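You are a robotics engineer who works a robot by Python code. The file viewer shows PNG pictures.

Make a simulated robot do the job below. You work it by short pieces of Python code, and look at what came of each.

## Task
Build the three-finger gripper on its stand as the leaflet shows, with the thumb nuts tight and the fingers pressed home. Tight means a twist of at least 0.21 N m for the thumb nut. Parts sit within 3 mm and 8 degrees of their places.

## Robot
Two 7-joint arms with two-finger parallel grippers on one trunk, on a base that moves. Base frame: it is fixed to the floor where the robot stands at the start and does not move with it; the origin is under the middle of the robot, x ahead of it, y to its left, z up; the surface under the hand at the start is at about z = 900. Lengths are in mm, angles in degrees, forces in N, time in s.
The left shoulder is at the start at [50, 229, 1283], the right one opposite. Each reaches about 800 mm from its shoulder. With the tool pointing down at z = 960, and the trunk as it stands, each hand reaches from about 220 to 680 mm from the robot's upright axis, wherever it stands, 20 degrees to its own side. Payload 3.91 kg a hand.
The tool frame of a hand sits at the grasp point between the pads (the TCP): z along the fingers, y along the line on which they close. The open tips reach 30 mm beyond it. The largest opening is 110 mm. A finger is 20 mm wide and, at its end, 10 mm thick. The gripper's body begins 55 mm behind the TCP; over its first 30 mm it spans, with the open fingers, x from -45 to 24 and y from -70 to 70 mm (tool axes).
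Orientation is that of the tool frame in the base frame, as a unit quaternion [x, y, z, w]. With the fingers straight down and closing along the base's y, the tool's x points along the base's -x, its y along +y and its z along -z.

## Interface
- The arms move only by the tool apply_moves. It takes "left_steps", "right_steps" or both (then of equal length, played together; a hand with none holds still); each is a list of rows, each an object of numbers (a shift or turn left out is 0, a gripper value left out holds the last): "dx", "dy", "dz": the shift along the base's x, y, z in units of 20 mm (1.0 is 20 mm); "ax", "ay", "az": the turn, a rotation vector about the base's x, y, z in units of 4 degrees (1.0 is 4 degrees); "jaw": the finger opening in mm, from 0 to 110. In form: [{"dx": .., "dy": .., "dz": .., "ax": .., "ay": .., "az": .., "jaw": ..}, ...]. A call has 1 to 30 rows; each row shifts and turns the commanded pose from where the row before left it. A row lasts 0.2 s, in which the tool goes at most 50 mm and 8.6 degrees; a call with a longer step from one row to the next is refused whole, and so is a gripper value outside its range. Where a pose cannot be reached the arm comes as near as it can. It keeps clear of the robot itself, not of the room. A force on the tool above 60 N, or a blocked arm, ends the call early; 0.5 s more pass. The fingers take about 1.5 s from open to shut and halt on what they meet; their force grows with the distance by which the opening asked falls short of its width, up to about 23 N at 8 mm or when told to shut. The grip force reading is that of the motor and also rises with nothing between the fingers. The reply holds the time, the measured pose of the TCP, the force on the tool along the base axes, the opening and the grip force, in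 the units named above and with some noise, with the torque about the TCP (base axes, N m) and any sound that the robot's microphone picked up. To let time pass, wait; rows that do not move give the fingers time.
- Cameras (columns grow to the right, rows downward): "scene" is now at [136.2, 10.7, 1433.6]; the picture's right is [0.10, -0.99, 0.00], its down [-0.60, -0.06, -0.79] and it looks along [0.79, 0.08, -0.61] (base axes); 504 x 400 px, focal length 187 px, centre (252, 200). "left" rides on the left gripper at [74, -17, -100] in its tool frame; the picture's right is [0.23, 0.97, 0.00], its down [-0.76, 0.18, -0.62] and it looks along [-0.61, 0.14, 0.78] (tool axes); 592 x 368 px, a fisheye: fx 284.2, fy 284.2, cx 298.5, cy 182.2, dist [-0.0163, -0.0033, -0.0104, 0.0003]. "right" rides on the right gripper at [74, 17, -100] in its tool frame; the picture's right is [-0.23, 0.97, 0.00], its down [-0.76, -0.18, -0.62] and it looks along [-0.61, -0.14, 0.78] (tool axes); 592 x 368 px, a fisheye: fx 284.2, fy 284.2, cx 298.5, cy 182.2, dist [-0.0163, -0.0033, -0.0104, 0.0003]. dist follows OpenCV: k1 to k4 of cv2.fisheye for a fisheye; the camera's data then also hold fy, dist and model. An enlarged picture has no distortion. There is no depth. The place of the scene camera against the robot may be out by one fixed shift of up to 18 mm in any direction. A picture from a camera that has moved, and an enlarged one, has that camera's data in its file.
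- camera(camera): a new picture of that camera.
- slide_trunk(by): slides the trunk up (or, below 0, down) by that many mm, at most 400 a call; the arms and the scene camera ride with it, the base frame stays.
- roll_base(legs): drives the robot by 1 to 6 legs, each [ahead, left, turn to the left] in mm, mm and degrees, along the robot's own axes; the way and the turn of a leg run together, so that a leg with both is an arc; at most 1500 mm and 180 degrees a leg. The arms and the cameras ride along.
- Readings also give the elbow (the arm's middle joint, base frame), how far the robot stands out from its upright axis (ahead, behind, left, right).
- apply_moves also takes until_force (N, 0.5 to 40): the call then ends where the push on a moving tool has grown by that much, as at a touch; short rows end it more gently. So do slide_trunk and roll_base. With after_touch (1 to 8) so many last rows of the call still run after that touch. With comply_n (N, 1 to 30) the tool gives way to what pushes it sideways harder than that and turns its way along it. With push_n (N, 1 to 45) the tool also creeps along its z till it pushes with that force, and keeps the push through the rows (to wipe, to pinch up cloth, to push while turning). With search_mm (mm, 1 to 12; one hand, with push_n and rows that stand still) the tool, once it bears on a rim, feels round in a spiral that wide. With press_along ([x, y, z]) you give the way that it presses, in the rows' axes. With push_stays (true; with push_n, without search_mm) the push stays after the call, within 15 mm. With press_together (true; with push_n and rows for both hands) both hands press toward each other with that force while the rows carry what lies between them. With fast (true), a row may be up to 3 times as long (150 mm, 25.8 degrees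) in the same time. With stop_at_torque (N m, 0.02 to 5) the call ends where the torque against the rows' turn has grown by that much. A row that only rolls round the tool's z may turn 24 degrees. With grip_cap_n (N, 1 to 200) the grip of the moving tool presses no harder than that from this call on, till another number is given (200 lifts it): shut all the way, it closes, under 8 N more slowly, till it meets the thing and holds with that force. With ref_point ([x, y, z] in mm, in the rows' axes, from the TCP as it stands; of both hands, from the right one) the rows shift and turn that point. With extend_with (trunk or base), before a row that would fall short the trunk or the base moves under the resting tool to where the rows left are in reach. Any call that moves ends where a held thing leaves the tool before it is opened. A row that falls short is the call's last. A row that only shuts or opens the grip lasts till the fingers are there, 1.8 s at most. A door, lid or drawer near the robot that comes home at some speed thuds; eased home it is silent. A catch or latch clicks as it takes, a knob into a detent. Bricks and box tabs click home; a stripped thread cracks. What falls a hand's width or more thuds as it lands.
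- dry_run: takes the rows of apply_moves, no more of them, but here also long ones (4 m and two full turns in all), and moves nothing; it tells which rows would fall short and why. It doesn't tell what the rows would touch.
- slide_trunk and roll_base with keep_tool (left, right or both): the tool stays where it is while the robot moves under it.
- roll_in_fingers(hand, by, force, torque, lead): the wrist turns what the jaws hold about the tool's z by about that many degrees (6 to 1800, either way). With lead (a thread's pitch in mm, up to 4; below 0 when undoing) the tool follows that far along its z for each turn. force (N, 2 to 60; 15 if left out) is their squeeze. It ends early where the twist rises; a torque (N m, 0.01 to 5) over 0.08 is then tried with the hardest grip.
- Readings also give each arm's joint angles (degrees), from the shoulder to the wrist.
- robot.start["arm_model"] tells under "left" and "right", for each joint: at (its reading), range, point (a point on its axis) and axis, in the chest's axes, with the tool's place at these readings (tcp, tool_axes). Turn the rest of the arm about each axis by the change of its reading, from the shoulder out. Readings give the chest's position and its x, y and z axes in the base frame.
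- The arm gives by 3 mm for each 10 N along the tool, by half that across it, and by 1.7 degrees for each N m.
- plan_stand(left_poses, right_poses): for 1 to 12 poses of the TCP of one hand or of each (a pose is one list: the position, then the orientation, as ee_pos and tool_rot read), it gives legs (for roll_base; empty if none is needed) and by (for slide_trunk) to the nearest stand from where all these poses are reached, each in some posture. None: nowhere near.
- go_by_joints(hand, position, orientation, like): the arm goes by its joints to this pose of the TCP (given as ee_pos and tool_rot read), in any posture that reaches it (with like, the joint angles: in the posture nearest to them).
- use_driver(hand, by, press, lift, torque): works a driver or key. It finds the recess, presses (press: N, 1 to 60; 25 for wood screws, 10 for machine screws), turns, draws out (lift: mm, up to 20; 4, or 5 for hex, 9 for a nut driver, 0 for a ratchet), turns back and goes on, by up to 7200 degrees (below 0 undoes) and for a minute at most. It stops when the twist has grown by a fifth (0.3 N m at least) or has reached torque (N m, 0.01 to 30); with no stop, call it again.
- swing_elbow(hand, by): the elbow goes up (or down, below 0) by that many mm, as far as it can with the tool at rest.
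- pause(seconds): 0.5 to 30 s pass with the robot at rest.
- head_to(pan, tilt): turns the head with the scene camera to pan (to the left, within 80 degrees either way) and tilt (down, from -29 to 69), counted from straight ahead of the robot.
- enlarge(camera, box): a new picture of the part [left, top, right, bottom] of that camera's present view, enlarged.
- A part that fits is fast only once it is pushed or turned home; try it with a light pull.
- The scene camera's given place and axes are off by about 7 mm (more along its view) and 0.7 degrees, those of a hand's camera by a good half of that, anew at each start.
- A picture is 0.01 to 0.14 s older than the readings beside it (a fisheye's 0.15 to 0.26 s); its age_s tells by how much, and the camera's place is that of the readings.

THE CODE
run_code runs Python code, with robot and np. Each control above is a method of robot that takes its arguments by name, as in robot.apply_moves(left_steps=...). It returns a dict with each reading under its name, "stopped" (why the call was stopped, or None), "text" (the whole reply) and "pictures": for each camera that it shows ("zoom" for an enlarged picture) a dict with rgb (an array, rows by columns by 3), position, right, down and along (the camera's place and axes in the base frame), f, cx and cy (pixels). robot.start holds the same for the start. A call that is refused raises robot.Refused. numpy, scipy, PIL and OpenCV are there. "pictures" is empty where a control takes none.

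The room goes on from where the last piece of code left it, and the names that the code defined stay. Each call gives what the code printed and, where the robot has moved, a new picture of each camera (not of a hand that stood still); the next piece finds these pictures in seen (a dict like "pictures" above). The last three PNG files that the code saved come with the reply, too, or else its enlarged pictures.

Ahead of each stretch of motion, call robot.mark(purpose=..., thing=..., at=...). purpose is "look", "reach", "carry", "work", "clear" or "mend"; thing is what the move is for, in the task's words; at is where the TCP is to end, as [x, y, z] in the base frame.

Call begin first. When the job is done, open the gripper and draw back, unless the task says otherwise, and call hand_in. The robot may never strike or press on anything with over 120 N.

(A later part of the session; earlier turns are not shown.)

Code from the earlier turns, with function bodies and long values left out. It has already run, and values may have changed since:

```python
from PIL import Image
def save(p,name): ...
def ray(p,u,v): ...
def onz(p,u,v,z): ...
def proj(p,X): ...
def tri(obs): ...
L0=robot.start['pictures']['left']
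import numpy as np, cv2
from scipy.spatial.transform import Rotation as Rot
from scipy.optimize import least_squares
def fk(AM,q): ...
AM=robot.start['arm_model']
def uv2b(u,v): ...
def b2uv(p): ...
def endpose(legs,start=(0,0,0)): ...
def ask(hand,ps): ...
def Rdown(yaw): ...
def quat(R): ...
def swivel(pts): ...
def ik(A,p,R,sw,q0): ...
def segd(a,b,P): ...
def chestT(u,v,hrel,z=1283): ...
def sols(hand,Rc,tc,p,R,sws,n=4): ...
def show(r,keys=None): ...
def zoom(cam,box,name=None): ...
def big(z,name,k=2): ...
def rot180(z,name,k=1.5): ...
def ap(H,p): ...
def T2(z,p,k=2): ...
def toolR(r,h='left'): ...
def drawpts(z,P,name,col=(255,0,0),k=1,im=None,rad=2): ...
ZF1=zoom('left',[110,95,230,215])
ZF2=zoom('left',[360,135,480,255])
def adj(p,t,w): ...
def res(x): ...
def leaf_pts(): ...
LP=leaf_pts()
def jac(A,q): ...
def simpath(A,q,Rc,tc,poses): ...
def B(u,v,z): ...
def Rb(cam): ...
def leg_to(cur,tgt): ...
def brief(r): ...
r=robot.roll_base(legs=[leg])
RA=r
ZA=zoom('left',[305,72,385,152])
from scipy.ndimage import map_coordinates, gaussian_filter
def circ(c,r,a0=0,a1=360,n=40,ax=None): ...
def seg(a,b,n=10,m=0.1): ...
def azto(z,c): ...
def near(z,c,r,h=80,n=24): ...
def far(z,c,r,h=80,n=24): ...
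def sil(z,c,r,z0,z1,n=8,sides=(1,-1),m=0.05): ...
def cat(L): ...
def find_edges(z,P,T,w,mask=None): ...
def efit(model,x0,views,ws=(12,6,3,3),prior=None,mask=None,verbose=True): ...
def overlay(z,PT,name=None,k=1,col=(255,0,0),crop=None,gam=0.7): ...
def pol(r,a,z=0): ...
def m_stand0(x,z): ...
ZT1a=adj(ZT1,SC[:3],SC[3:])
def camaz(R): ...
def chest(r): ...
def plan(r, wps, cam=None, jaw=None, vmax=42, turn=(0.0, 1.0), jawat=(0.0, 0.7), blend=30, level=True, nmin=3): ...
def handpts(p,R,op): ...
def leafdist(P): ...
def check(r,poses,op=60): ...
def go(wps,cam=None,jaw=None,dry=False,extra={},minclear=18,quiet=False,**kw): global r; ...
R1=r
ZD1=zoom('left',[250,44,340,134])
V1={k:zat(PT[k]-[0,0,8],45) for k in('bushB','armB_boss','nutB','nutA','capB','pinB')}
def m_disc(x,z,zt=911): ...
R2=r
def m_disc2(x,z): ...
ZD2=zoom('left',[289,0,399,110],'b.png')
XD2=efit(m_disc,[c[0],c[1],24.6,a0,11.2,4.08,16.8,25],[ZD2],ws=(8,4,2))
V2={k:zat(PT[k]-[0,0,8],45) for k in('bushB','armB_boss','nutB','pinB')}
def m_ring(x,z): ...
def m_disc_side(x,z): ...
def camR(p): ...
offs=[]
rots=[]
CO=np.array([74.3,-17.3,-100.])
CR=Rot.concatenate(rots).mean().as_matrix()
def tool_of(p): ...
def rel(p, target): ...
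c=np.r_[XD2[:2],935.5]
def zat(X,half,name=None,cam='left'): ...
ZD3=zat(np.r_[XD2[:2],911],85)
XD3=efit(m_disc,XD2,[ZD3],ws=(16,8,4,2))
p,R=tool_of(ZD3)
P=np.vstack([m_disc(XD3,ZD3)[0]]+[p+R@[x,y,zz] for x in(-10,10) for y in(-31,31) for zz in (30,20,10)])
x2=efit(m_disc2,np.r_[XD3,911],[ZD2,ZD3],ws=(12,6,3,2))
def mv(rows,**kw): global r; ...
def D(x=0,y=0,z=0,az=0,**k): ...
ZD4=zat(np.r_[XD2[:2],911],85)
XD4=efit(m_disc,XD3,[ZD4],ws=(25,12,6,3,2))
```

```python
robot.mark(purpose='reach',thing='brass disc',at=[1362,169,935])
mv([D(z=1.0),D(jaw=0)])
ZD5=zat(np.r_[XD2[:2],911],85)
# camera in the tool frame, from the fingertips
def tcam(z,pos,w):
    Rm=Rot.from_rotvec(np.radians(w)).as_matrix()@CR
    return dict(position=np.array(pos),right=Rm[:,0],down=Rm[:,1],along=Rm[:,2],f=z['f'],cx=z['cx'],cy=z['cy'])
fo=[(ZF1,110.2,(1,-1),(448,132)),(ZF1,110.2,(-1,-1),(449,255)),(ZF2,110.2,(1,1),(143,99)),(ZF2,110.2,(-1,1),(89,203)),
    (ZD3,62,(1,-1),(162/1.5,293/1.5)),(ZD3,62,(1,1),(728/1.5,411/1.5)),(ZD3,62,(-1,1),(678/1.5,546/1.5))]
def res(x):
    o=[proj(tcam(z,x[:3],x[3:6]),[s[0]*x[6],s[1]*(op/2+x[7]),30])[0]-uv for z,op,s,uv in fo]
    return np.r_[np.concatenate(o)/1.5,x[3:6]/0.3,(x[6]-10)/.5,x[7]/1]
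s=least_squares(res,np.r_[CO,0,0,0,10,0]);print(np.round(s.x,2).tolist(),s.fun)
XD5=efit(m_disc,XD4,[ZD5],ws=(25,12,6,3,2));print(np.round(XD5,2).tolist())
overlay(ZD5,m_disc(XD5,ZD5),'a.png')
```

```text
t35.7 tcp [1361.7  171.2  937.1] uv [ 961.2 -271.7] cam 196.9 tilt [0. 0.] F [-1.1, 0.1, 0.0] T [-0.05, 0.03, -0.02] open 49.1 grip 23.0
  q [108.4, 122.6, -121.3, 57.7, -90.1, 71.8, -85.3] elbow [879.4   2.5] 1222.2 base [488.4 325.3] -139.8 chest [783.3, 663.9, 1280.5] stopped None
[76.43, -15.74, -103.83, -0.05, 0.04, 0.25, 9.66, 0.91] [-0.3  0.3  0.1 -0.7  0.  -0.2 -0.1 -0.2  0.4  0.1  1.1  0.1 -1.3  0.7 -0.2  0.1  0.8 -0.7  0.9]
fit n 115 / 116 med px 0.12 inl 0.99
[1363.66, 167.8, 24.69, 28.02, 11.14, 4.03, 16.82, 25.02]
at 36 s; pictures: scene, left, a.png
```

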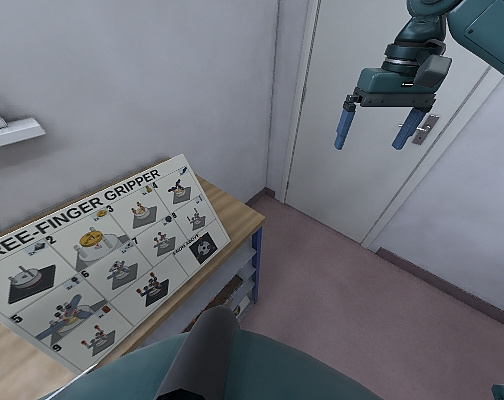

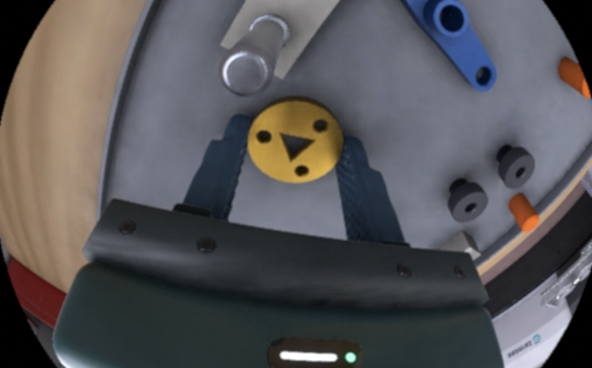

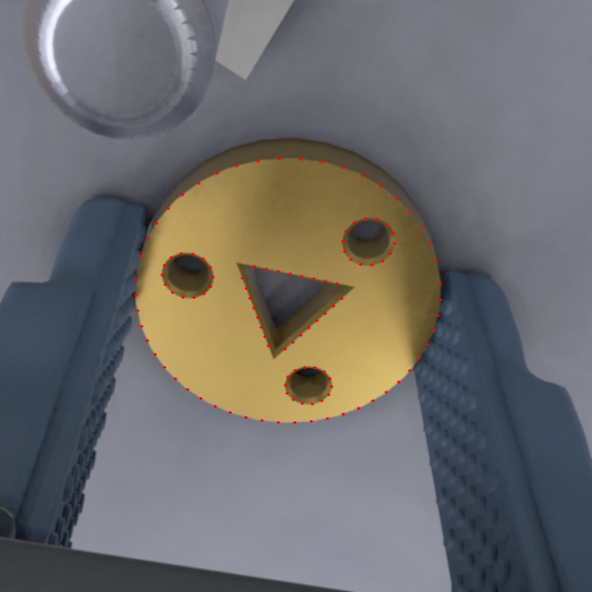

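```python
CT=np.array([76.4,-15.7,-103.9]);CW=np.array([-0.05,0.04,0.25])
def fix(z):
    if 'tcp' in z: return z
    p,R=tool_of(z);q=dict(z);q['tcp']=p;q['R']=R;q['raw']={k:z[k] for k in('position','right','down','along')}
    Rm=R@Rot.from_rotvec(np.radians(CW)).as_matrix()@CR
    q.update(position=p+R@CT,right=Rm[:,0],down=Rm[:,1],along=Rm[:,2]);return q
def refix(z):
    q=dict(z);q.update(z['raw']);q.pop('tcp');return fix(q)
def snap(): return fix(robot.camera(camera='left')['pictures']['left'])
def zat(X,half,name=None):
    u,v=proj(snap(),X)[0];W,H=592,368
    u=min(max(u,half),W-half);v=min(max(v,half),H-half)
    return fix(zoom('left',[u-half,v-half,u+half,v+half],name))
def rel(z,target): return np.array(target,float)+(np.array(r['left_ee_pos'])-z['tcp'])
def intool(z,X): return z['R'].T@(np.array(X,float)-z['tcp'])
def mdisc(x,z): return m_disc([x[0],x[1],25,x[3],11.28,4.09,17.03,25],z,x[2])
Z=fix(ZD5);x=efit(mdisc,[1362,168,912.5,28],[Z],ws=(16,8,4,2));print(x,intool(Z,x[:3]),Z['tcp'])
DT=intool(Z,x[:3])
ZAf=fix(ZA)
def mstand(x,z,H=47.1,posts=(0,1,2),rim=True):
    c=np.array(x[:3]);L=[circ(c,47.03,n=60)] if rim else []
    for k in posts:
        p=c+pol(36,x[3]+120*k)
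        L+=[near(z,p,3.9,n=8),sil(z,p,3.9,c[2],c[2]+H-12),circ(p+[0,0,H],2.87,n=12)]
    return cat(L)
ST=efit(mstand,[700.8,-.9,972,36.7],[ZAf],ws=(10,5,3,2));print(ST)
cam=205.5
tgt=np.r_[ST[:2],1066]-np.r_[(Rb(cam)@DT)[:2],0]
robot.mark(purpose='carry',thing='brass disc',at=[tgt[0],tgt[1],1003])
p=np.array(r['left_ee_pos'])
go([p+[0,0,105],B(780,-290,1100),B(400,-305,1100),tgt],cam=cam,turn=(.2,.9),blend=50)
```

```text
fit n 115 / 116 med px 0.11 inl 0.99
[1361.9  168.6  913.2   27.8] [ 0.9 -0.  23.7] [1362.7  169.   936.9]
fit n 161 / 168 med px 0.19 inl 0.95
[702.8  -1.2 971.8  36.4]
22 rows; arm clear 51 hand clear 44 short 0.0 q end [ 88.  46. -91.  66. -90.  87.   5.]
t40.6 tcp [ 704.4   -0.2 1067.1] uv [ 283.2 -312.1] cam 205.5 tilt [-0.1  0.4] F [0.3, 0.0, -0.5] T [0.0, 0.02, 0.0] open 49.1 grip 23.2
  q [85.6, 46.0, -87.7, 65.6, -92.0, 88.0, 5.0] elbow [ 558.7 -192.8] 1269.1 base [488.4 325.3] -139.8 chest [782.0, 662.9, 1286.7] stopped None
at 41 s; pictures: scene, left
```

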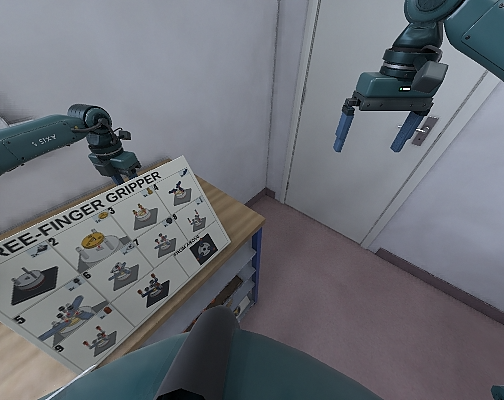

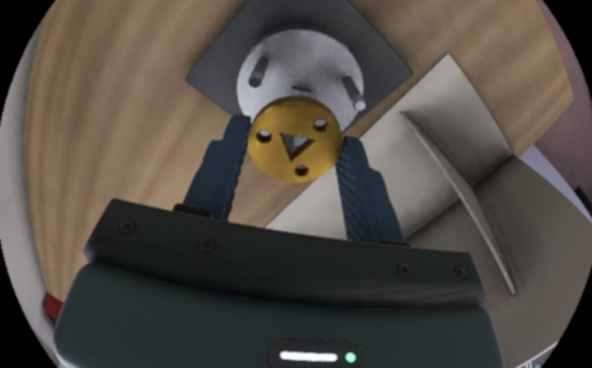

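```python
zs=zoom('scene',[0,90,200,250]);zs=adj(zs,np.zeros(3),np.zeros(3))
Rc,tc=chest(r);P,R,pts,_=fk(AM['left'],r['left_joint angles']);W=pts@Rc.T+tc;print(W,Rc@P+tc)
pp=[W[3]+(W[5]-W[3])*t+[0,0,dz] for t in np.linspace(0,1,11) for dz in(0,-30,-50)]
overlay(zs,np.vstack([pp,LP[9::10]]),'a.png',k=2)
Z=zat(ST[:3]+[0,0,15],80);ZH1=Z
def not_disc(z,P,c=None):
    c=z['tcp']+z['R']@DT;o=z['position'];d=P-o;X=o+d*((c[2]-o[2])/d[:,2])[:,None];X2=o+d*((c[2]-8-o[2])/d[:,2])[:,None]
    return (np.hypot(*(X-c)[:,:2].T)>26.5)&(np.hypot(*(X2-c)[:,:2].T)>26.5)&not_fing(z,P)
def not_fing(z,P,op=None):
    op=op or r['left_opening'];m=np.ones(len(P),bool);uv=proj(z,P)
    for s in(1,-1):
        for pts in ([[x,s*(op/2+t),zz] for x in(-11,11) for t in(-.7,12) for zz in(31,0)],[[x,s*(op/2+t),zz] for x in(-11,11) for t in(-.7,18) for zz in(6,-55)]):
            h=cv2.convexHull(proj(z,z['tcp']+np.array(pts)@z['R'].T).astype(np.float32))
            m&=np.array([cv2.pointPolygonTest(h,(float(u),float(v)),False)<0 for u,v in uv])
    return m
x=efit(mstand,ST,[Z],ws=(16,8,4,2),mask=not_disc);print(x,Z['tcp'])
overlay(Z,mstand(x,Z),'b.png',k=1.5)
```

```text
[[ 879.3  521.  1286.7]
 [ 929.6  480.8 1286.7]
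 [ 941.6  388.7 1281.7]
 [ 949.9  171.2 1269.8]
 [ 878.8  103.8 1265.5]
 [ 705.5   -3.5 1258.2]
 [ 705.3   -3.2 1203.2]] [ 704.9   -2.2 1068.2]
fit n 108 / 168 med px 0.26 inl 0.94
[700.7  -1.6 970.5  36.2] [ 705.6   -1.6 1066.1]
at 41 s; pictures: a.png, b.png
```

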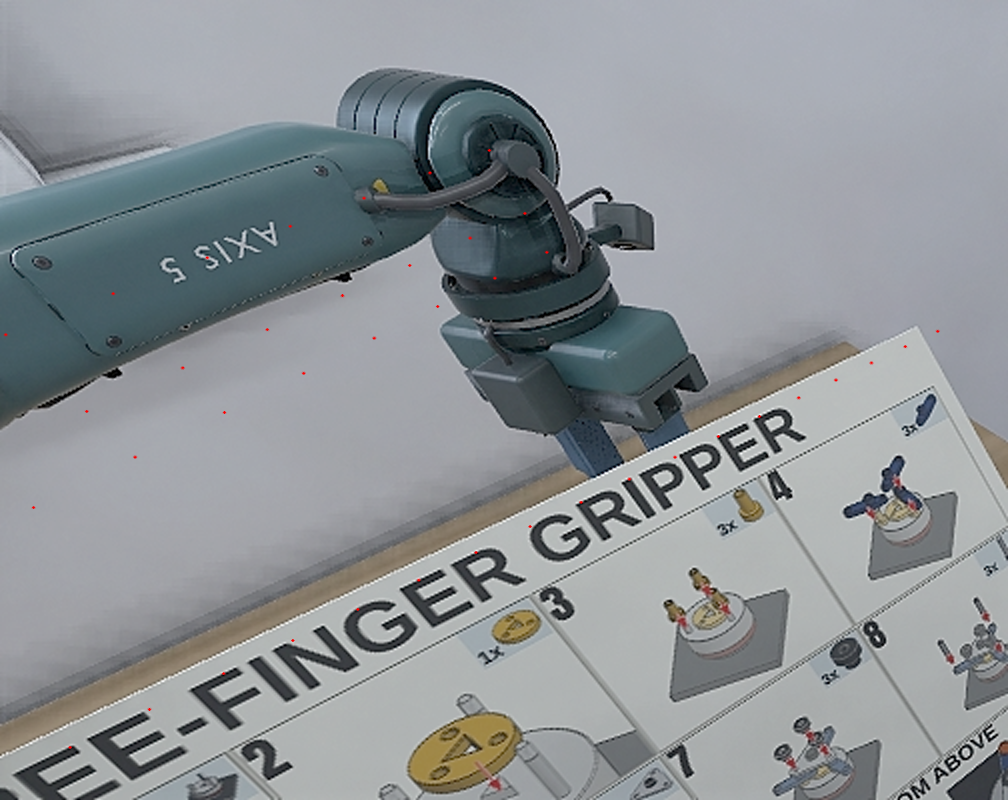

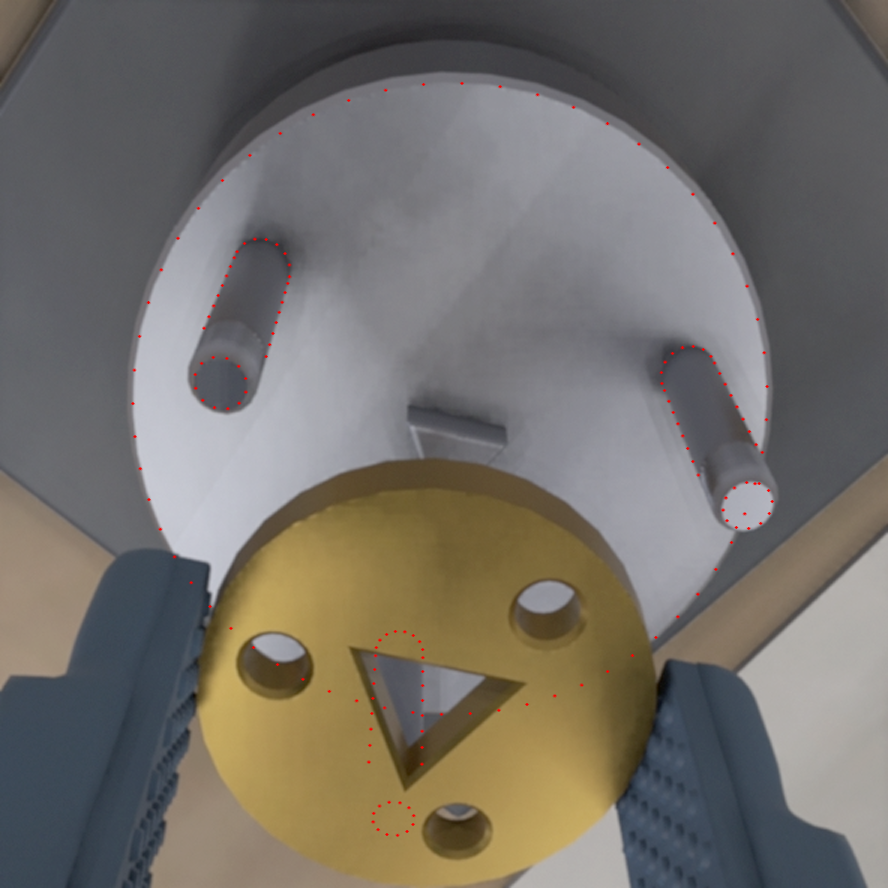

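```python
def tilted(z,w):
    q=dict(z);Rw=Rot.from_rotvec(np.radians([w[0],w[1],0])).as_matrix()
    if '_g' not in z: find_edges(z,np.array([[0,0,0.]]),np.array([[1,0,0.]]),2);q['_g']=z['_g']
    for k in('right','down','along'): q[k]=Rw@z[k]
    if 'R' in z: q['R']=Rw@z['R'];q['tcp']=z['position']+Rw@(z['tcp']-z['position'])
    return q
def mstand6(x,z):
    zz=tilted(z,x[4:6]);return (zz,)+mstand(x,zz,H=x[6])
for Z,mk,x0 in((ZAf,None,ST),(ZH1,not_disc,x)):
    y=efit(mstand6,np.r_[x0[:4],0,0,47.1],[Z],ws=(4,3,2,2),mask=mk);print(np.round(y,2).tolist(),'tilt in tool',np.round(Z['R'].T@np.r_[y[4:6],0],2).tolist())
robot.mark(purpose='carry',thing='brass disc',at=[701,-1,1003])
r=robot.swing_elbow(hand='left',by=65);brief(r)
Z=zat(ST[:3]+[0,0,15],80)
x=efit(mstand,x,[Z],ws=(16,8,4,2),mask=not_disc);print(x,Z['tcp'])
d=Z['tcp']+Z['R']@DT
xd=efit(mdisc,np.r_[d,36.5],[zat(d,60)],ws=(16,8,4,2));print(xd,d)
```

```text
fit n 160 / 168 med px 0.18 inl 0.94
[702.94, -2.24, 972.72, 36.41, -0.17, -0.01, 46.84] tilt in tool [-0.12, -0.13, -0.0]
fit n 109 / 168 med px 0.21 inl 0.94
[700.87, -1.21, 970.38, 36.31, 0.12, -0.05, 47.71] tilt in tool [-0.07, -0.11, -0.0]
t41.8 tcp [ 705.8    0.  1070.6] uv [ 284.6 -312.2] cam 205.5 tilt [-0.1  0.4] F [-0.2, 0.5, -2.0] T [0.02, 0.02, -0.01] open 49.1 grip 22.7
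  q [103.8, 42.7, -121.3, 65.9, -70.8, 74.8, 3.1] elbow [ 548.1 -183. ] 1332.2 base [488.4 325.3] -139.8 chest [781.9, 663.0, 1286.7] stopped None
fit n 107 / 168 med px 0.22 inl 0.93
[701.    1.3 972.5  36.1] [ 706.1    1.2 1069.8]
fit n 115 / 116 med px 0.38 inl 0.92
[ 705.2    0.8 1046.1   36. ] [ 705.3    0.8 1046.1]
at 42 s; pictures: scene, left, 119_zoom.png, 121_zoom.png
```

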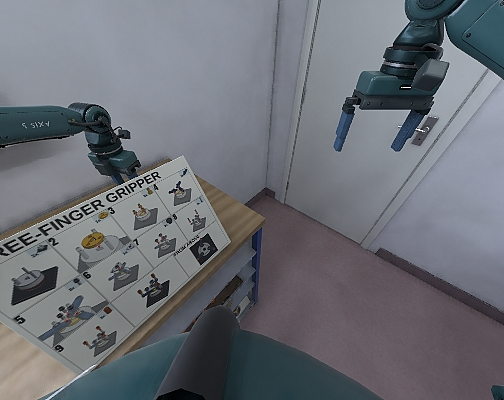

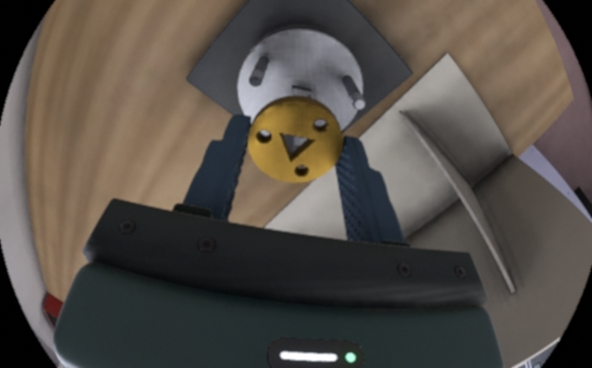

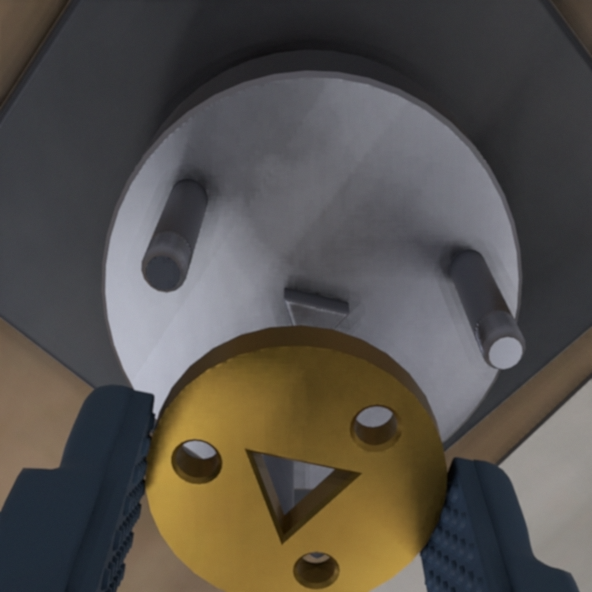

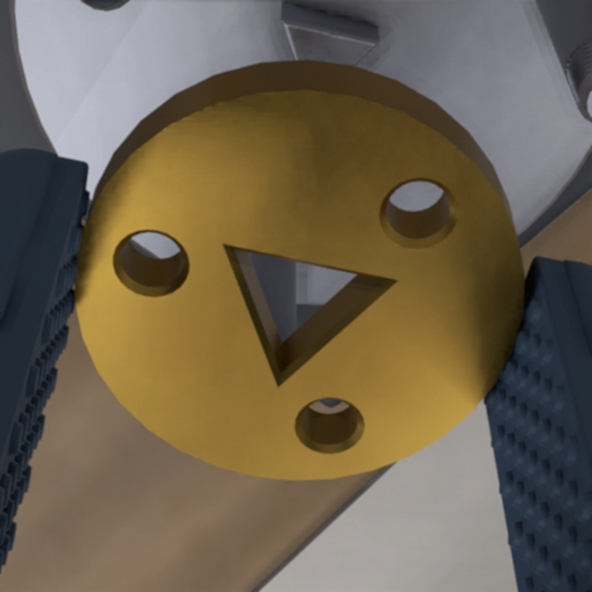

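```python
CW=CW+np.array([-0.1,-0.12,0])*0   # tilt error is negligible
def step(dx,dy,dz,dcam=0,via=None,**kw):
    p=np.array(r['left_ee_pos']);c=camaz(toolR(r))
    w=([p+np.array(v,float) for v in via] if via else [])+[p+[dx,dy,dz]]
    return go(w,cam=c+dcam,**kw)
robot.mark(purpose='carry',thing='brass disc',at=[701,-1,1003])
step(-4.2,0.5,-55,dcam=0.2,via=[(-4.2,.5,-18)],vmax=20,blend=10,extra=dict(until_force=6))
SR=x.copy()
def fit_stand(Z,mask,x0=None,ws=(24,12,6,3,2),**k):
    global SR
    SR=efit(lambda x,z:mstand(x,z,**k),SR if x0 is None else x0,[Z],ws=ws,mask=mask);return SR
Z=zat(SR[:3]+[0,0,20],125)
x=fit_stand(Z,not_disc)
d=Z['tcp']+Z['R']@DT
xd=efit(mdisc,np.r_[d,36.5],[Z],ws=(8,4,2));print('stand',x,'disc',xd,'need',np.round(x-xd,2).tolist())
overlay(Z,cat([mstand(x,Z),mdisc(xd,Z)]),'a.png',k=1.5)
```

```text
6 rows; arm clear 70 hand clear 55 short 0.0 q end [  98.   41. -122.   64.  -72.   69.    4.]
t45.3 tcp [ 699.7   -1.6 1010.2] uv [ 278.3 -312.6] cam 205.9 tilt [-0.1 -0. ] F [-0.2, 0.4, -1.4] T [0.01, 0.01, 0.03] open 49.1 grip 23.0
  q [96.6, 40.6, -121.2, 63.0, -72.4, 68.7, 3.5] elbow [ 533. -187.] 1301.0 base [488.4 325.3] -139.8 chest [781.9, 662.9, 1286.7] stopped None
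fit n 94 / 168 med px 0.27 inl 0.98
fit n 116 / 116 med px 0.22 inl 0.99
stand [700.2  -0.5 969.9  36.1] disc [699.   -0.8 985.4  36.6] need [1.21, 0.27, -15.44, -0.53]
at 45 s; pictures: scene, left, a.png
```

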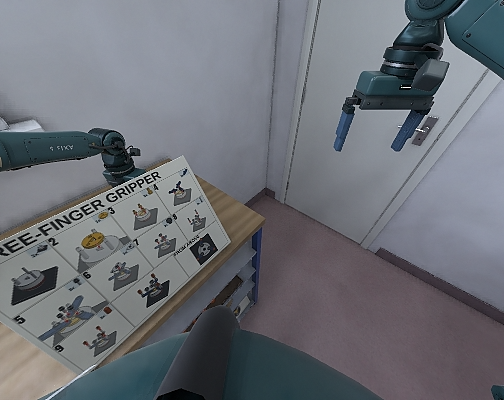

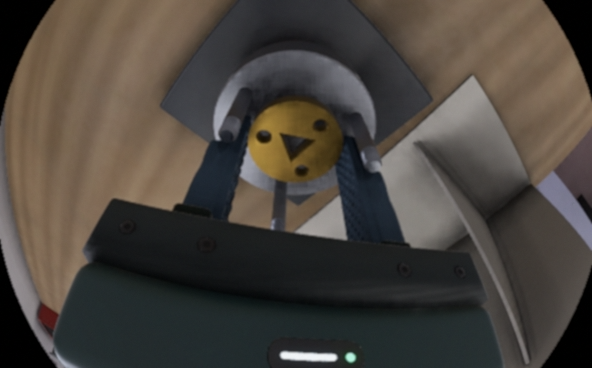

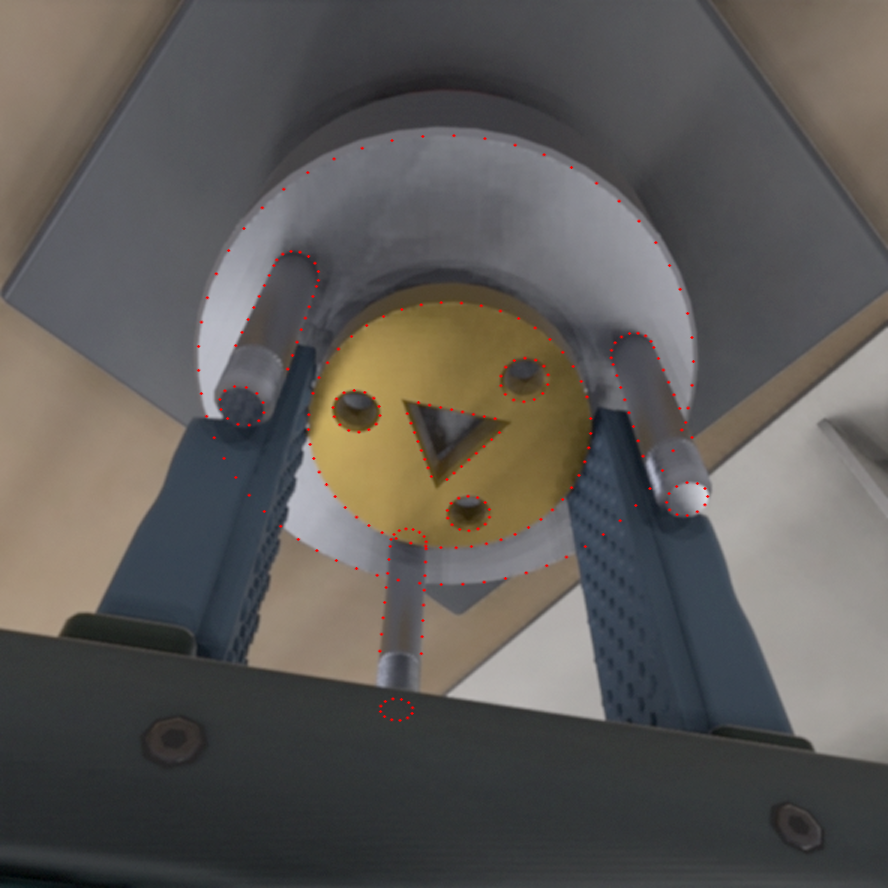

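```python
robot.mark(purpose='carry',thing='brass disc',at=[701,-1,1002])
mv([D(1.2,0.27,0,az=-.5),D(z=-.5)]+[D(z=-1.5)]*6,until_force=4)
Z=zat(SR[:3]+[0,0,20],125)
x=fit_stand(Z,not_disc)
d=Z['tcp']+Z['R']@DT
xd=efit(mdisc,np.r_[d,36.5],[Z],ws=(8,4,2));print('stand',x,'disc',xd,'need',np.round(x-xd,2).tolist())
zat(xd[:3],60,'a.png')
```

```text
t47.6 tcp [ 701.1   -0.8 1004.5] uv [ 279.8 -312.1] cam 205.4 tilt [-0.1  0.1] F [1.0, 2.4, -2.1] T [0.09, 0.03, 0.02] open 49.1 grip 22.9
  q [95.9, 40.7, -121.1, 62.9, -72.5, 68.2, 2.8] elbow [ 534.7 -185.2] 1298.1 base [488.4 325.3] -139.8 chest [781.9, 663.2, 1286.7] stopped stopped in row 8 (left hand): the force on the tool changed by as much as was asked; the commanded pose now lies on the row's line, as far along as the tool got
  >> ["stopped in row 8 (left hand): the force on the tool changed by as much as was asked; the commanded pose now lies on the row's line, as far along as the tool got"]
fit n 98 / 168 med px 0.33 inl 0.98
fit n 116 / 116 med px 0.25 inl 0.95
stand [701.6  -1.6 971.   36.2] disc [702.2  -1.7 978.9  36.3] need [-0.64, 0.06, -7.91, -0.06]
at 48 s; pictures: scene, left, a.png
```

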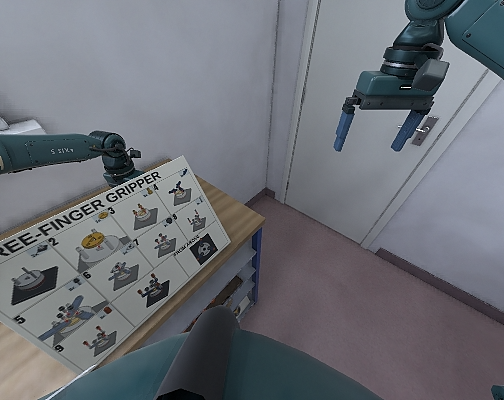

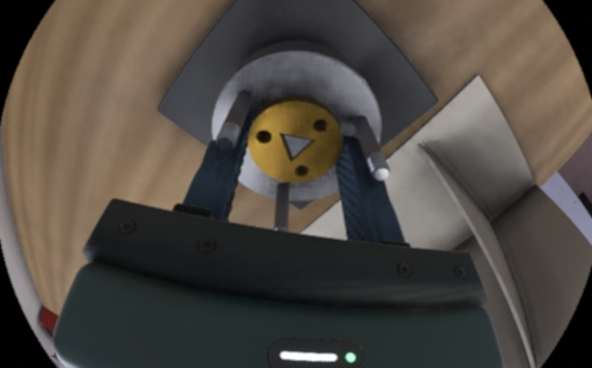

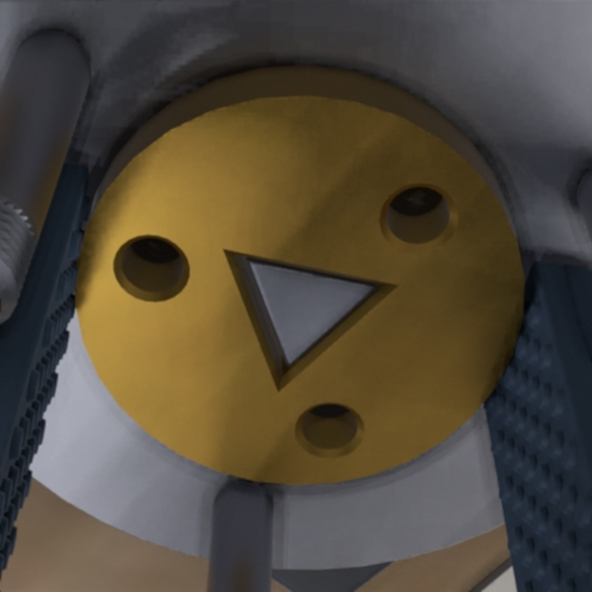

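```python
V1={k:fix(v) for k,v in V1.items()};V2={k:fix(v) for k,v in V2.items()}
FL=905.0
def gm(x): return x
def m_bush_free(x,z):
    cx,cy,rf,hf,rs,H,ro,ri=x;c=np.array([cx,cy,FL])
    a=azto(z,c)
    return cat([near(z,c,rf,60,14),circ(c+[0,0,hf],rf-.4,a-125,a+125,30),sil(z,c,rs,FL+hf+2,FL+H-2),circ(c+[0,0,H],ro,n=20),circ(c+[0,0,H],ri,n=20)])
Z=V2['bushB'];k=592/400
t=onz(Z,174*k,252*k,932);print(t)
for H in(26,28,30,32): print(H,onz(Z,174*k,252*k,FL+H),onz(Z,232*k,179*k,FL+6))
x=efit(m_bush_free,[1483,131,10.5,6,6,28,5.6,4.5],[Z],ws=(20,12,6,3,2),mask=lambda z,P:not_fing(z,P,62));print(np.round(x,2).tolist())
Z1=V1['bushB'];x1=efit(m_bush_free,x,[Z1],ws=(12,6,3,2),mask=lambda z,P:not_fing(z,P,66));print(np.round(x1,2).tolist())
Image.fromarray(np.hstack([overlay(Z,m_bush_free(x,Z)),overlay(Z1,m_bush_free(x1,Z1))])).save('a.png')
print([b2uv(onz(*T2(ZT1a,p),920)) for p in [(495,213),(522,168),(812,183),(790,233)]])
```

```text
[1489.3  129.6  932. ]
26 [1490.4  129.5  931. ] [1486.6  130.   911. ]
28 [1488.3  129.6  933. ] [1486.6  130.   911. ]
30 [1486.2  129.7  935. ] [1486.6  130.   911. ]
32 [1484.2  129.8  937. ] [1486.6  130.   911. ]
fit n 68 / 100 med px 0.42 inl 0.9
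[1485.89, 129.85, 10.84, -0.63, 5.98, 23.08, 6.16, 3.43]
fit n 73 / 100 med px 0.39 inl 0.86
[1484.19, 128.57, 10.9, -0.88, 5.91, 28.31, 5.36, 3.26]
[array([ 925.1, -294.5]), array([ 925.8, -322.3]), array([ 803.8, -318.1]), array([ 803.3, -287.8])]
at 48 s; pictures: a.png
```

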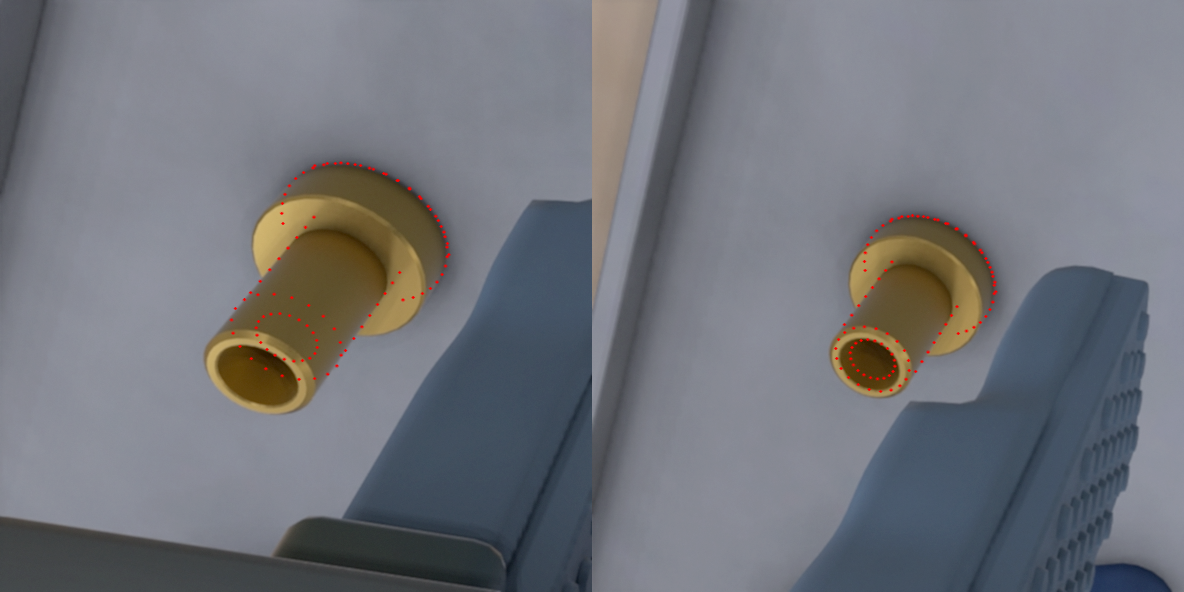

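```python
x=efit(m_bush_free,[1485.9,129.85,10.8,8.3,6,30.5,5.4,4.4],[Z],ws=(8,4,3,2),mask=lambda z,P:not_fing(z,P,62));print(np.round(x,2).tolist())
x1=efit(m_bush_free,np.r_[1484.2,128.6,x[2:]],[Z1],ws=(6,3,2),mask=lambda z,P:not_fing(z,P,66));print(np.round(x1,2).tolist())
A1=V1['armB_boss'];k=592/400
for n,uv,zz in[('long',(145,47),913),('boss',(172,235),925),('short',(165,283),913)]: print(n,onz(A1,uv[0]*k,uv[1]*k,zz))
Image.fromarray(np.hstack([overlay(Z,m_bush_free(x,Z))[100:450,150:500],overlay(Z1,m_bush_free(x1,Z1))[130:480,150:500]])).save('a.png')
```

```text
fit n 93 / 100 med px 0.36 inl 0.96
[1485.83, 129.85, 10.78, 7.51, 5.97, 30.86, 4.35, 4.35]
fit n 79 / 100 med px 0.26 inl 0.96
[1483.88, 128.61, 10.63, 7.01, 5.91, 30.38, 4.25, 4.25]
long [1373.2  250.2  913. ]
boss [1398.2  283.8  925. ]
short [1411.8  302.   913. ]
at 48 s; pictures: a.png
```

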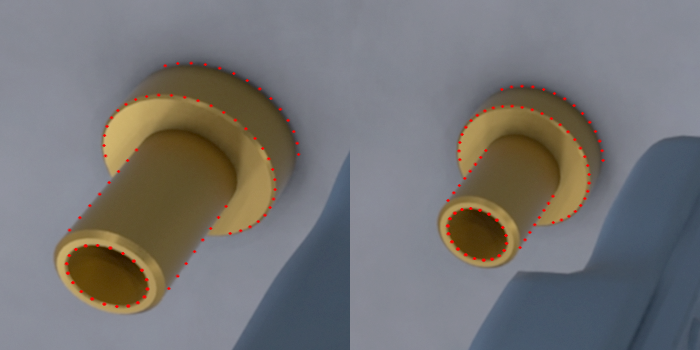

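```python
robot.mark(purpose='clear',thing='brass disc',at=[701,-1,1070])
mv([D(jaw=57)])
BA=np.array([1215,71.])
robot.mark(purpose='reach',thing='bush',at=[BA[0],BA[1],951])
p=np.array(r['left_ee_pos'])
go([p+[0,0,80],B(500,-325,1095),np.r_[BA,1060],np.r_[BA,990]],cam=270,jaw=26,jawat=(.25,1),turn=(.16,.8),blend=30)
def mbush(x,z,hide=False):
    c=np.array(x[:3]);a=azto(z,c)
    return cat([near(z,c+[0,0,.4],10.6,60,14),circ(c+[0,0,7.6],10.3,a-110,a+110,30),sil(z,c,6,c[2]+10,c[2]+28),circ(c+[0,0,30.6],4.35,n=20),far(z,c+[0,0,30.0],5.9,70,10)])
Z=zat(np.r_[BA,920],50)
overlay(Z,mbush(np.r_[BA,905],Z),'a.png')
```

```text
t48.3 tcp [ 701.1   -1.3 1005.4] uv [ 279.7 -312.6] cam 205.4 tilt [-0.1  0.1] F [0.7, -0.6, 0.5] T [0.0, 0.0, 0.01] open 57.1 grip 0.1
  q [95.9, 40.6, -121.0, 62.5, -72.4, 68.4, 2.4] elbow [ 533.8 -186.9] 1300.9 base [488.4 325.3] -139.8 chest [781.9, 663.0, 1286.7] stopped None
19 rows; arm clear 70 hand clear 56 short 0.0 q end [ 126.  115. -124.   74. -104.   85.   14.]
t52.3 tcp [1215.    70.6  989.4] uv [ 797.8 -341.9] cam 269.9 tilt [ 0.1 -0.2] F [-0.1, 0.4, -0.1] T [-0.01, 0.01, 0.01] open 26.1 grip 0.0
  q [120.0, 113.7, -122.4, 74.5, -100.3, 82.5, 14.7] elbow [854.9 -46.4] 1220.1 base [488.4 325.3] -139.8 chest [782.5, 664.1, 1284.7] stopped None
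at 52 s; pictures: scene, left, a.png
```

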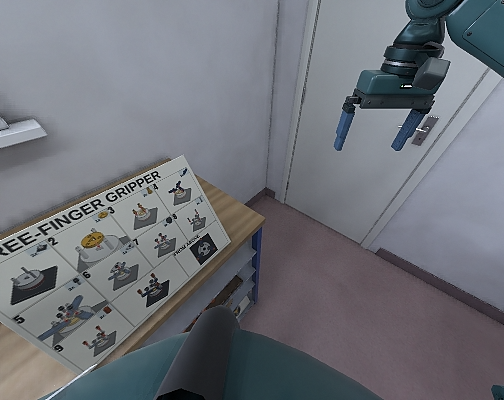

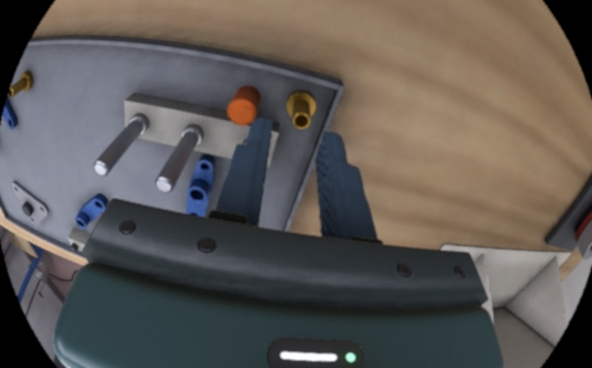

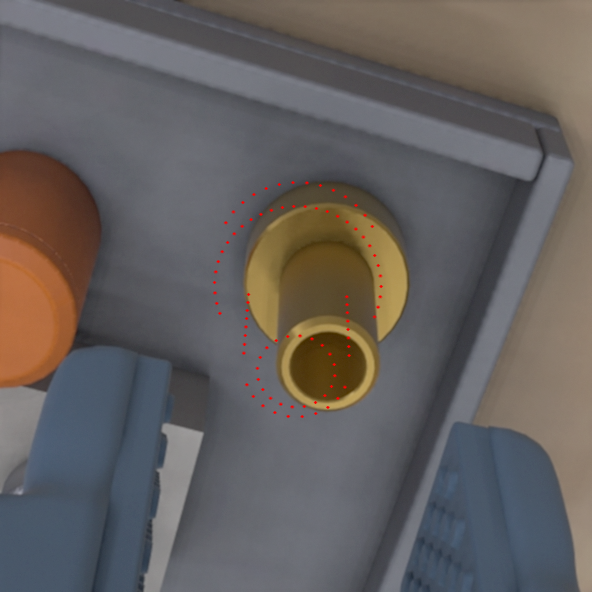

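```python
src5='''
def coarse(model,x0,z,rng_=8,st=.5,mask=None,idx=(0,1)):
    find_edges(z,np.array([[0,0,0.]]),np.array([[1,0,0.]]),2)
    if '_gx' not in z:
        g=gaussian_filter(z['_g'],(1.5,1.5,0));z['_gy'],z['_gx']=np.gradient(g,axis=(0,1))
    x0=np.array(x0,float);P,T=model(x0,z)
    if mask is not None: m=mask(z,P)>0;P,T=P[m],T[m]
    p=proj(z,P);t=proj(z,P+T*.05)-p;t/=np.linalg.norm(t,axis=1)[:,None];n=np.stack([t[:,1],-t[:,0]],1)
    H,W=z['_g'].shape[:2];best=(-1,0,0)
    for a in np.arange(-rng_,rng_+.01,st):
        for b in np.arange(-rng_,rng_+.01,st):
            q=np.round(proj(z,P+[a,b,0])).astype(int);ok=(q[:,0]>=0)&(q[:,0]<W)&(q[:,1]>=0)&(q[:,1]<H);q=q[ok]
            v=np.linalg.norm(z['_gx'][q[:,1],q[:,0]]*n[ok,:1]+z['_gy'][q[:,1],q[:,0]]*n[ok,1:],axis=1)
            sc=np.sqrt(np.minimum(v,6)).sum()
            if sc>best[0]:best=(sc,a,b)
    x0[idx[0]]+=best[1];x0[idx[1]]+=best[2];return x0
def fitp(model,x0,z,rng_=8,zsig=None,mask='f',ws=(6,3,2,2)):
    mask=not_fing if mask=='f' else mask
    x=coarse(model,x0,z,rng_,mask=mask) if rng_ else np.array(x0,float)
    z0=x0[2]
    return efit(model,x,[z],ws=ws,mask=mask,prior=None if zsig is None else (lambda y:np.array([(y[2]-z0)/zsig])))
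'''
exec(src5);open('vis.py','a').write(src5)
xb=fitp(mbush,np.r_[BA,905],Z);print(xb,Z['tcp'])
Zw=zat(np.r_[BA,920],110)
ZCAP={'C':Zw}
for zz in(912,916,920): print(zz,b2uv(onz(Z,540,175,zz)),b2uv(onz(Z,572,160,zz)))
print(b2uv(onz(Z,520,182,905)),b2uv(xb))
overlay(Z,mbush(xb,Z),'a.png')
```

```text
fit n 90 / 90 med px 0.7 inl 0.8
[1211.2   70.7  900.7] [1214.9   71.3  988.8]
912 [ 772.8 -361.3] [ 769.7 -363.9]
916 [ 773.7 -362.6] [ 770.7 -365. ]
920 [ 774.6 -363.8] [ 771.6 -366.2]
[ 773.4 -357.8] [ 794.1 -341. ]
at 52 s; pictures: a.png
```

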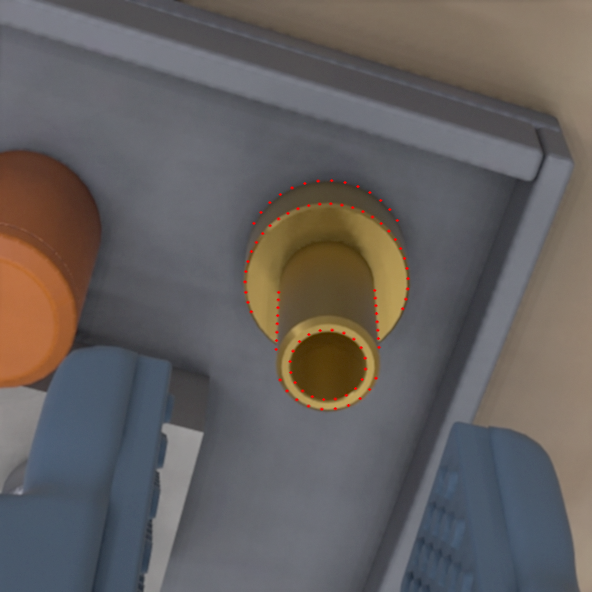

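```python
def m_bush_free(x,z,z0=905):
    cx,cy,rf,hf,rs,H,ri=x;c=np.array([cx,cy,z0]);a=azto(z,c)
    return cat([circ(c+[0,0,hf],rf,a-125,a+125,30),sil(z,c,rs,z0+12,z0+26),circ(c+[0,0,H],ri,n=20)])
y=efit(m_bush_free,[xb[0],xb[1]-1,10.3,7.6,6,30.6,4.3],[Z],ws=(6,3,2));print(np.round(y,2).tolist())
xb=fitp(mbush,np.r_[xb[:2],905],Z,3,zsig=.1);print(xb)
robot.mark(purpose='reach',thing='bush',at=[xb[0],xb[1],951])
go([rel(Z,np.r_[xb[:2],972]),rel(Z,np.r_[xb[:2],951])],jaw=22,vmax=14,blend=8,quiet=True,extra=dict(until_force=4))
Z=zat(np.r_[xb[:2],920],50)
xb=fitp(mbush,xb,Z,5,zsig=.1);print(xb,intool(Z,xb))
overlay(Z,mbush(xb,Z),'a.png')
```

```text
<string>:15: RuntimeWarning: invalid value encountered in arccos
fit n 50 / 66 med px 0.18 inl 0.82
[1244.08, 1.11, 0.19, 184.46, 0.35, 184.92, 0.09]
fit n 90 / 90 med px 0.66 inl 0.8
[1211.2   70.7  900.7]
t54.4 tcp [1210.2   71.2  951.2] uv [ 793.2 -340.3] cam 269.9 tilt [ 0.2 -0.3] F [-0.9, 0.1, 1.1] T [0.02, 0.01, 0.01] open 22.3 grip 0.0
  q [123.4, 112.9, -131.8, 72.3, -99.1, 76.2, 14.9] elbow [848.9 -54.5] 1216.7 base [488.4 325.3] -139.8 chest [782.1, 664.2, 1285.7] stopped None
fit n 83 / 90 med px 0.61 inl 0.78
[1210.2   71.9  902.3] [-1.   0.2 49.7]
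at 54 s; pictures: scene, left, a.png
```

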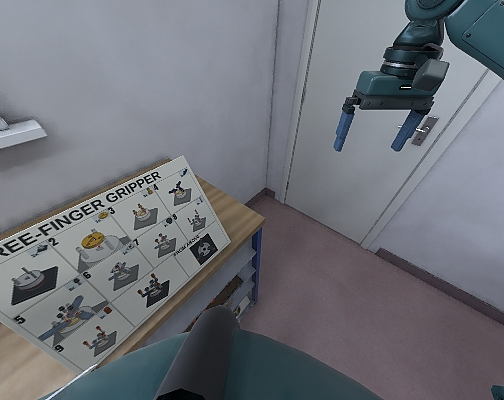

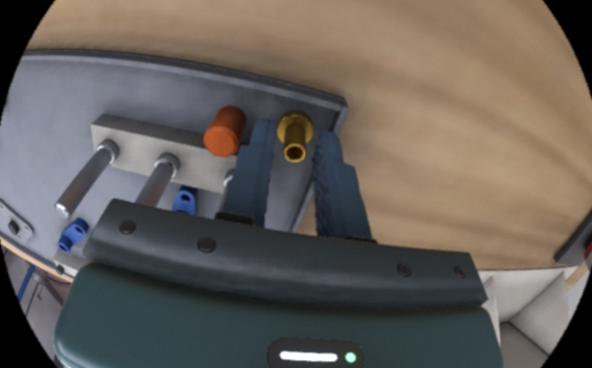

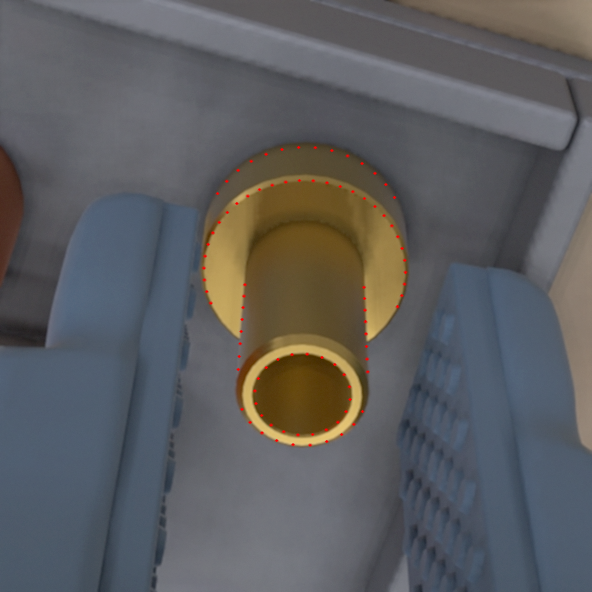

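```python
src6='''
def efit(model,x0,views,ws=(12,6,3,3),sig=None,mask=None,verbose=True,xp=None):
    x=np.array(x0,float);xp=x.copy() if xp is None else np.array(xp,float);sig=np.full(len(x),20.) if sig is None else np.array(sig,float)
    def mv(x,z):
        o=model(x,z)
        return (z,)+tuple(o) if len(o)==2 else o
    for w in ws:
        E=[find_edges(*mv(x,z),w,mask) for z in views];wt=np.concatenate([e[2] for e in E])
        def e(x):
            o=[]
            for z,(q,n,_) in zip(views,E):
                zz,P,T=mv(x,z);o.append(((proj(zz,P)-q)*n).sum(1))
            return np.concatenate(o)
        for it in range(5):
            c=max(.6,w/3) if it else w
            ww=wt/np.sqrt(1+(e(x)/c)**2)
            x=least_squares(lambda y:np.r_[e(x+y)*ww,(x+y-xp)/sig],np.zeros(len(x)),max_nfev=6).x+x
    rs=e(x)[wt>.3];efit.q=(len(rs),float(np.median(np.abs(rs))),float((np.abs(rs)<1.5).mean()))
    if verbose: print('fit n %d/%d med %.2f inl %.2f'%(len(rs),len(wt),efit.q[1],efit.q[2]),end=' | ')
    return x
def fitp(model,x0,z,rng_=8,zsig=20,mask='f',ws=(6,3,2,2),sig=None):
    mask=not_fing if mask=='f' else mask
    x=coarse(model,x0,z,rng_,mask=mask) if rng_ else np.array(x0,float)
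    if sig is None: sig=np.full(len(x),20.);sig[2]=zsig
    return efit(model,x,[z],ws=ws,mask=mask,sig=sig)
'''
exec(src6);open('vis.py','a').write(src6)
ZBo=Z
def m_bush_free(x,z):
    cx,cy,z0,rf,hf,rs,H,ri,ro,rb=x;c=np.array([cx,cy,z0]);a=azto(z,c)
    return cat([circ(c+[0,0,hf],rf,a-60,a+60,16),sil(z,c,rs,z0+14,z0+27),circ(c+[0,0,H],ri,n=24),far(z,c+[0,0,H],ro,70,12),near(z,c+[0,0,.4],rb,50,14),sil(z,c,rb,z0+1,z0+7,4),near(z,c+[0,0,hf],rs,60,10)])
for z0 in(903,905,907):
    x0=np.r_[onz(Z,303,395,z0+30.6)[:2],z0,10,8,6,30.6,4.3,5.8,10.5]
    y=efit(m_bush_free,x0,[Z],ws=(8,5,3,2),sig=[5,5,.001,1,1,1,1,1,1,1],mask=not_fing);print(np.round(y,2).tolist())
    if z0==905: y5=y
overlay(Z,m_bush_free(y5,Z),'a.png',k=1.5)
robot.mark(purpose='reach',thing='bush',at=[xb[0],xb[1],951])
mv([D(jaw=0)])
```

```text
fit n 94/100 med 0.16 inl 0.95 | [1210.55, 71.02, 903.0, 10.08, 8.46, 5.98, 31.48, 4.43, 5.33, 10.57]
fit n 94/100 med 0.19 inl 0.94 | [1211.15, 69.59, 905.0, 9.87, 9.33, 5.85, 31.93, 4.34, 5.23, 9.92]
fit n 94/100 med 0.17 inl 0.93 | [1211.34, 69.13, 907.0, 10.33, 8.16, 5.81, 30.72, 4.31, 5.19, 10.27]
t54.9 tcp [1210.3   71.   951.2] uv [ 793.3 -340.6] cam 269.8 tilt [-0.2  0.1] F [-1.0, 0.7, 0.3] T [-0.02, 0.06, -0.01] open 11.0 grip 23.0
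  q [123.7, 112.6, -132.0, 71.6, -98.5, 76.5, 14.3] elbow [848.3 -54.4] 1217.0 base [488.4 325.3] -139.8 chest [782.2, 664.2, 1285.7] stopped None
at 55 s; pictures: scene, left, a.png
```

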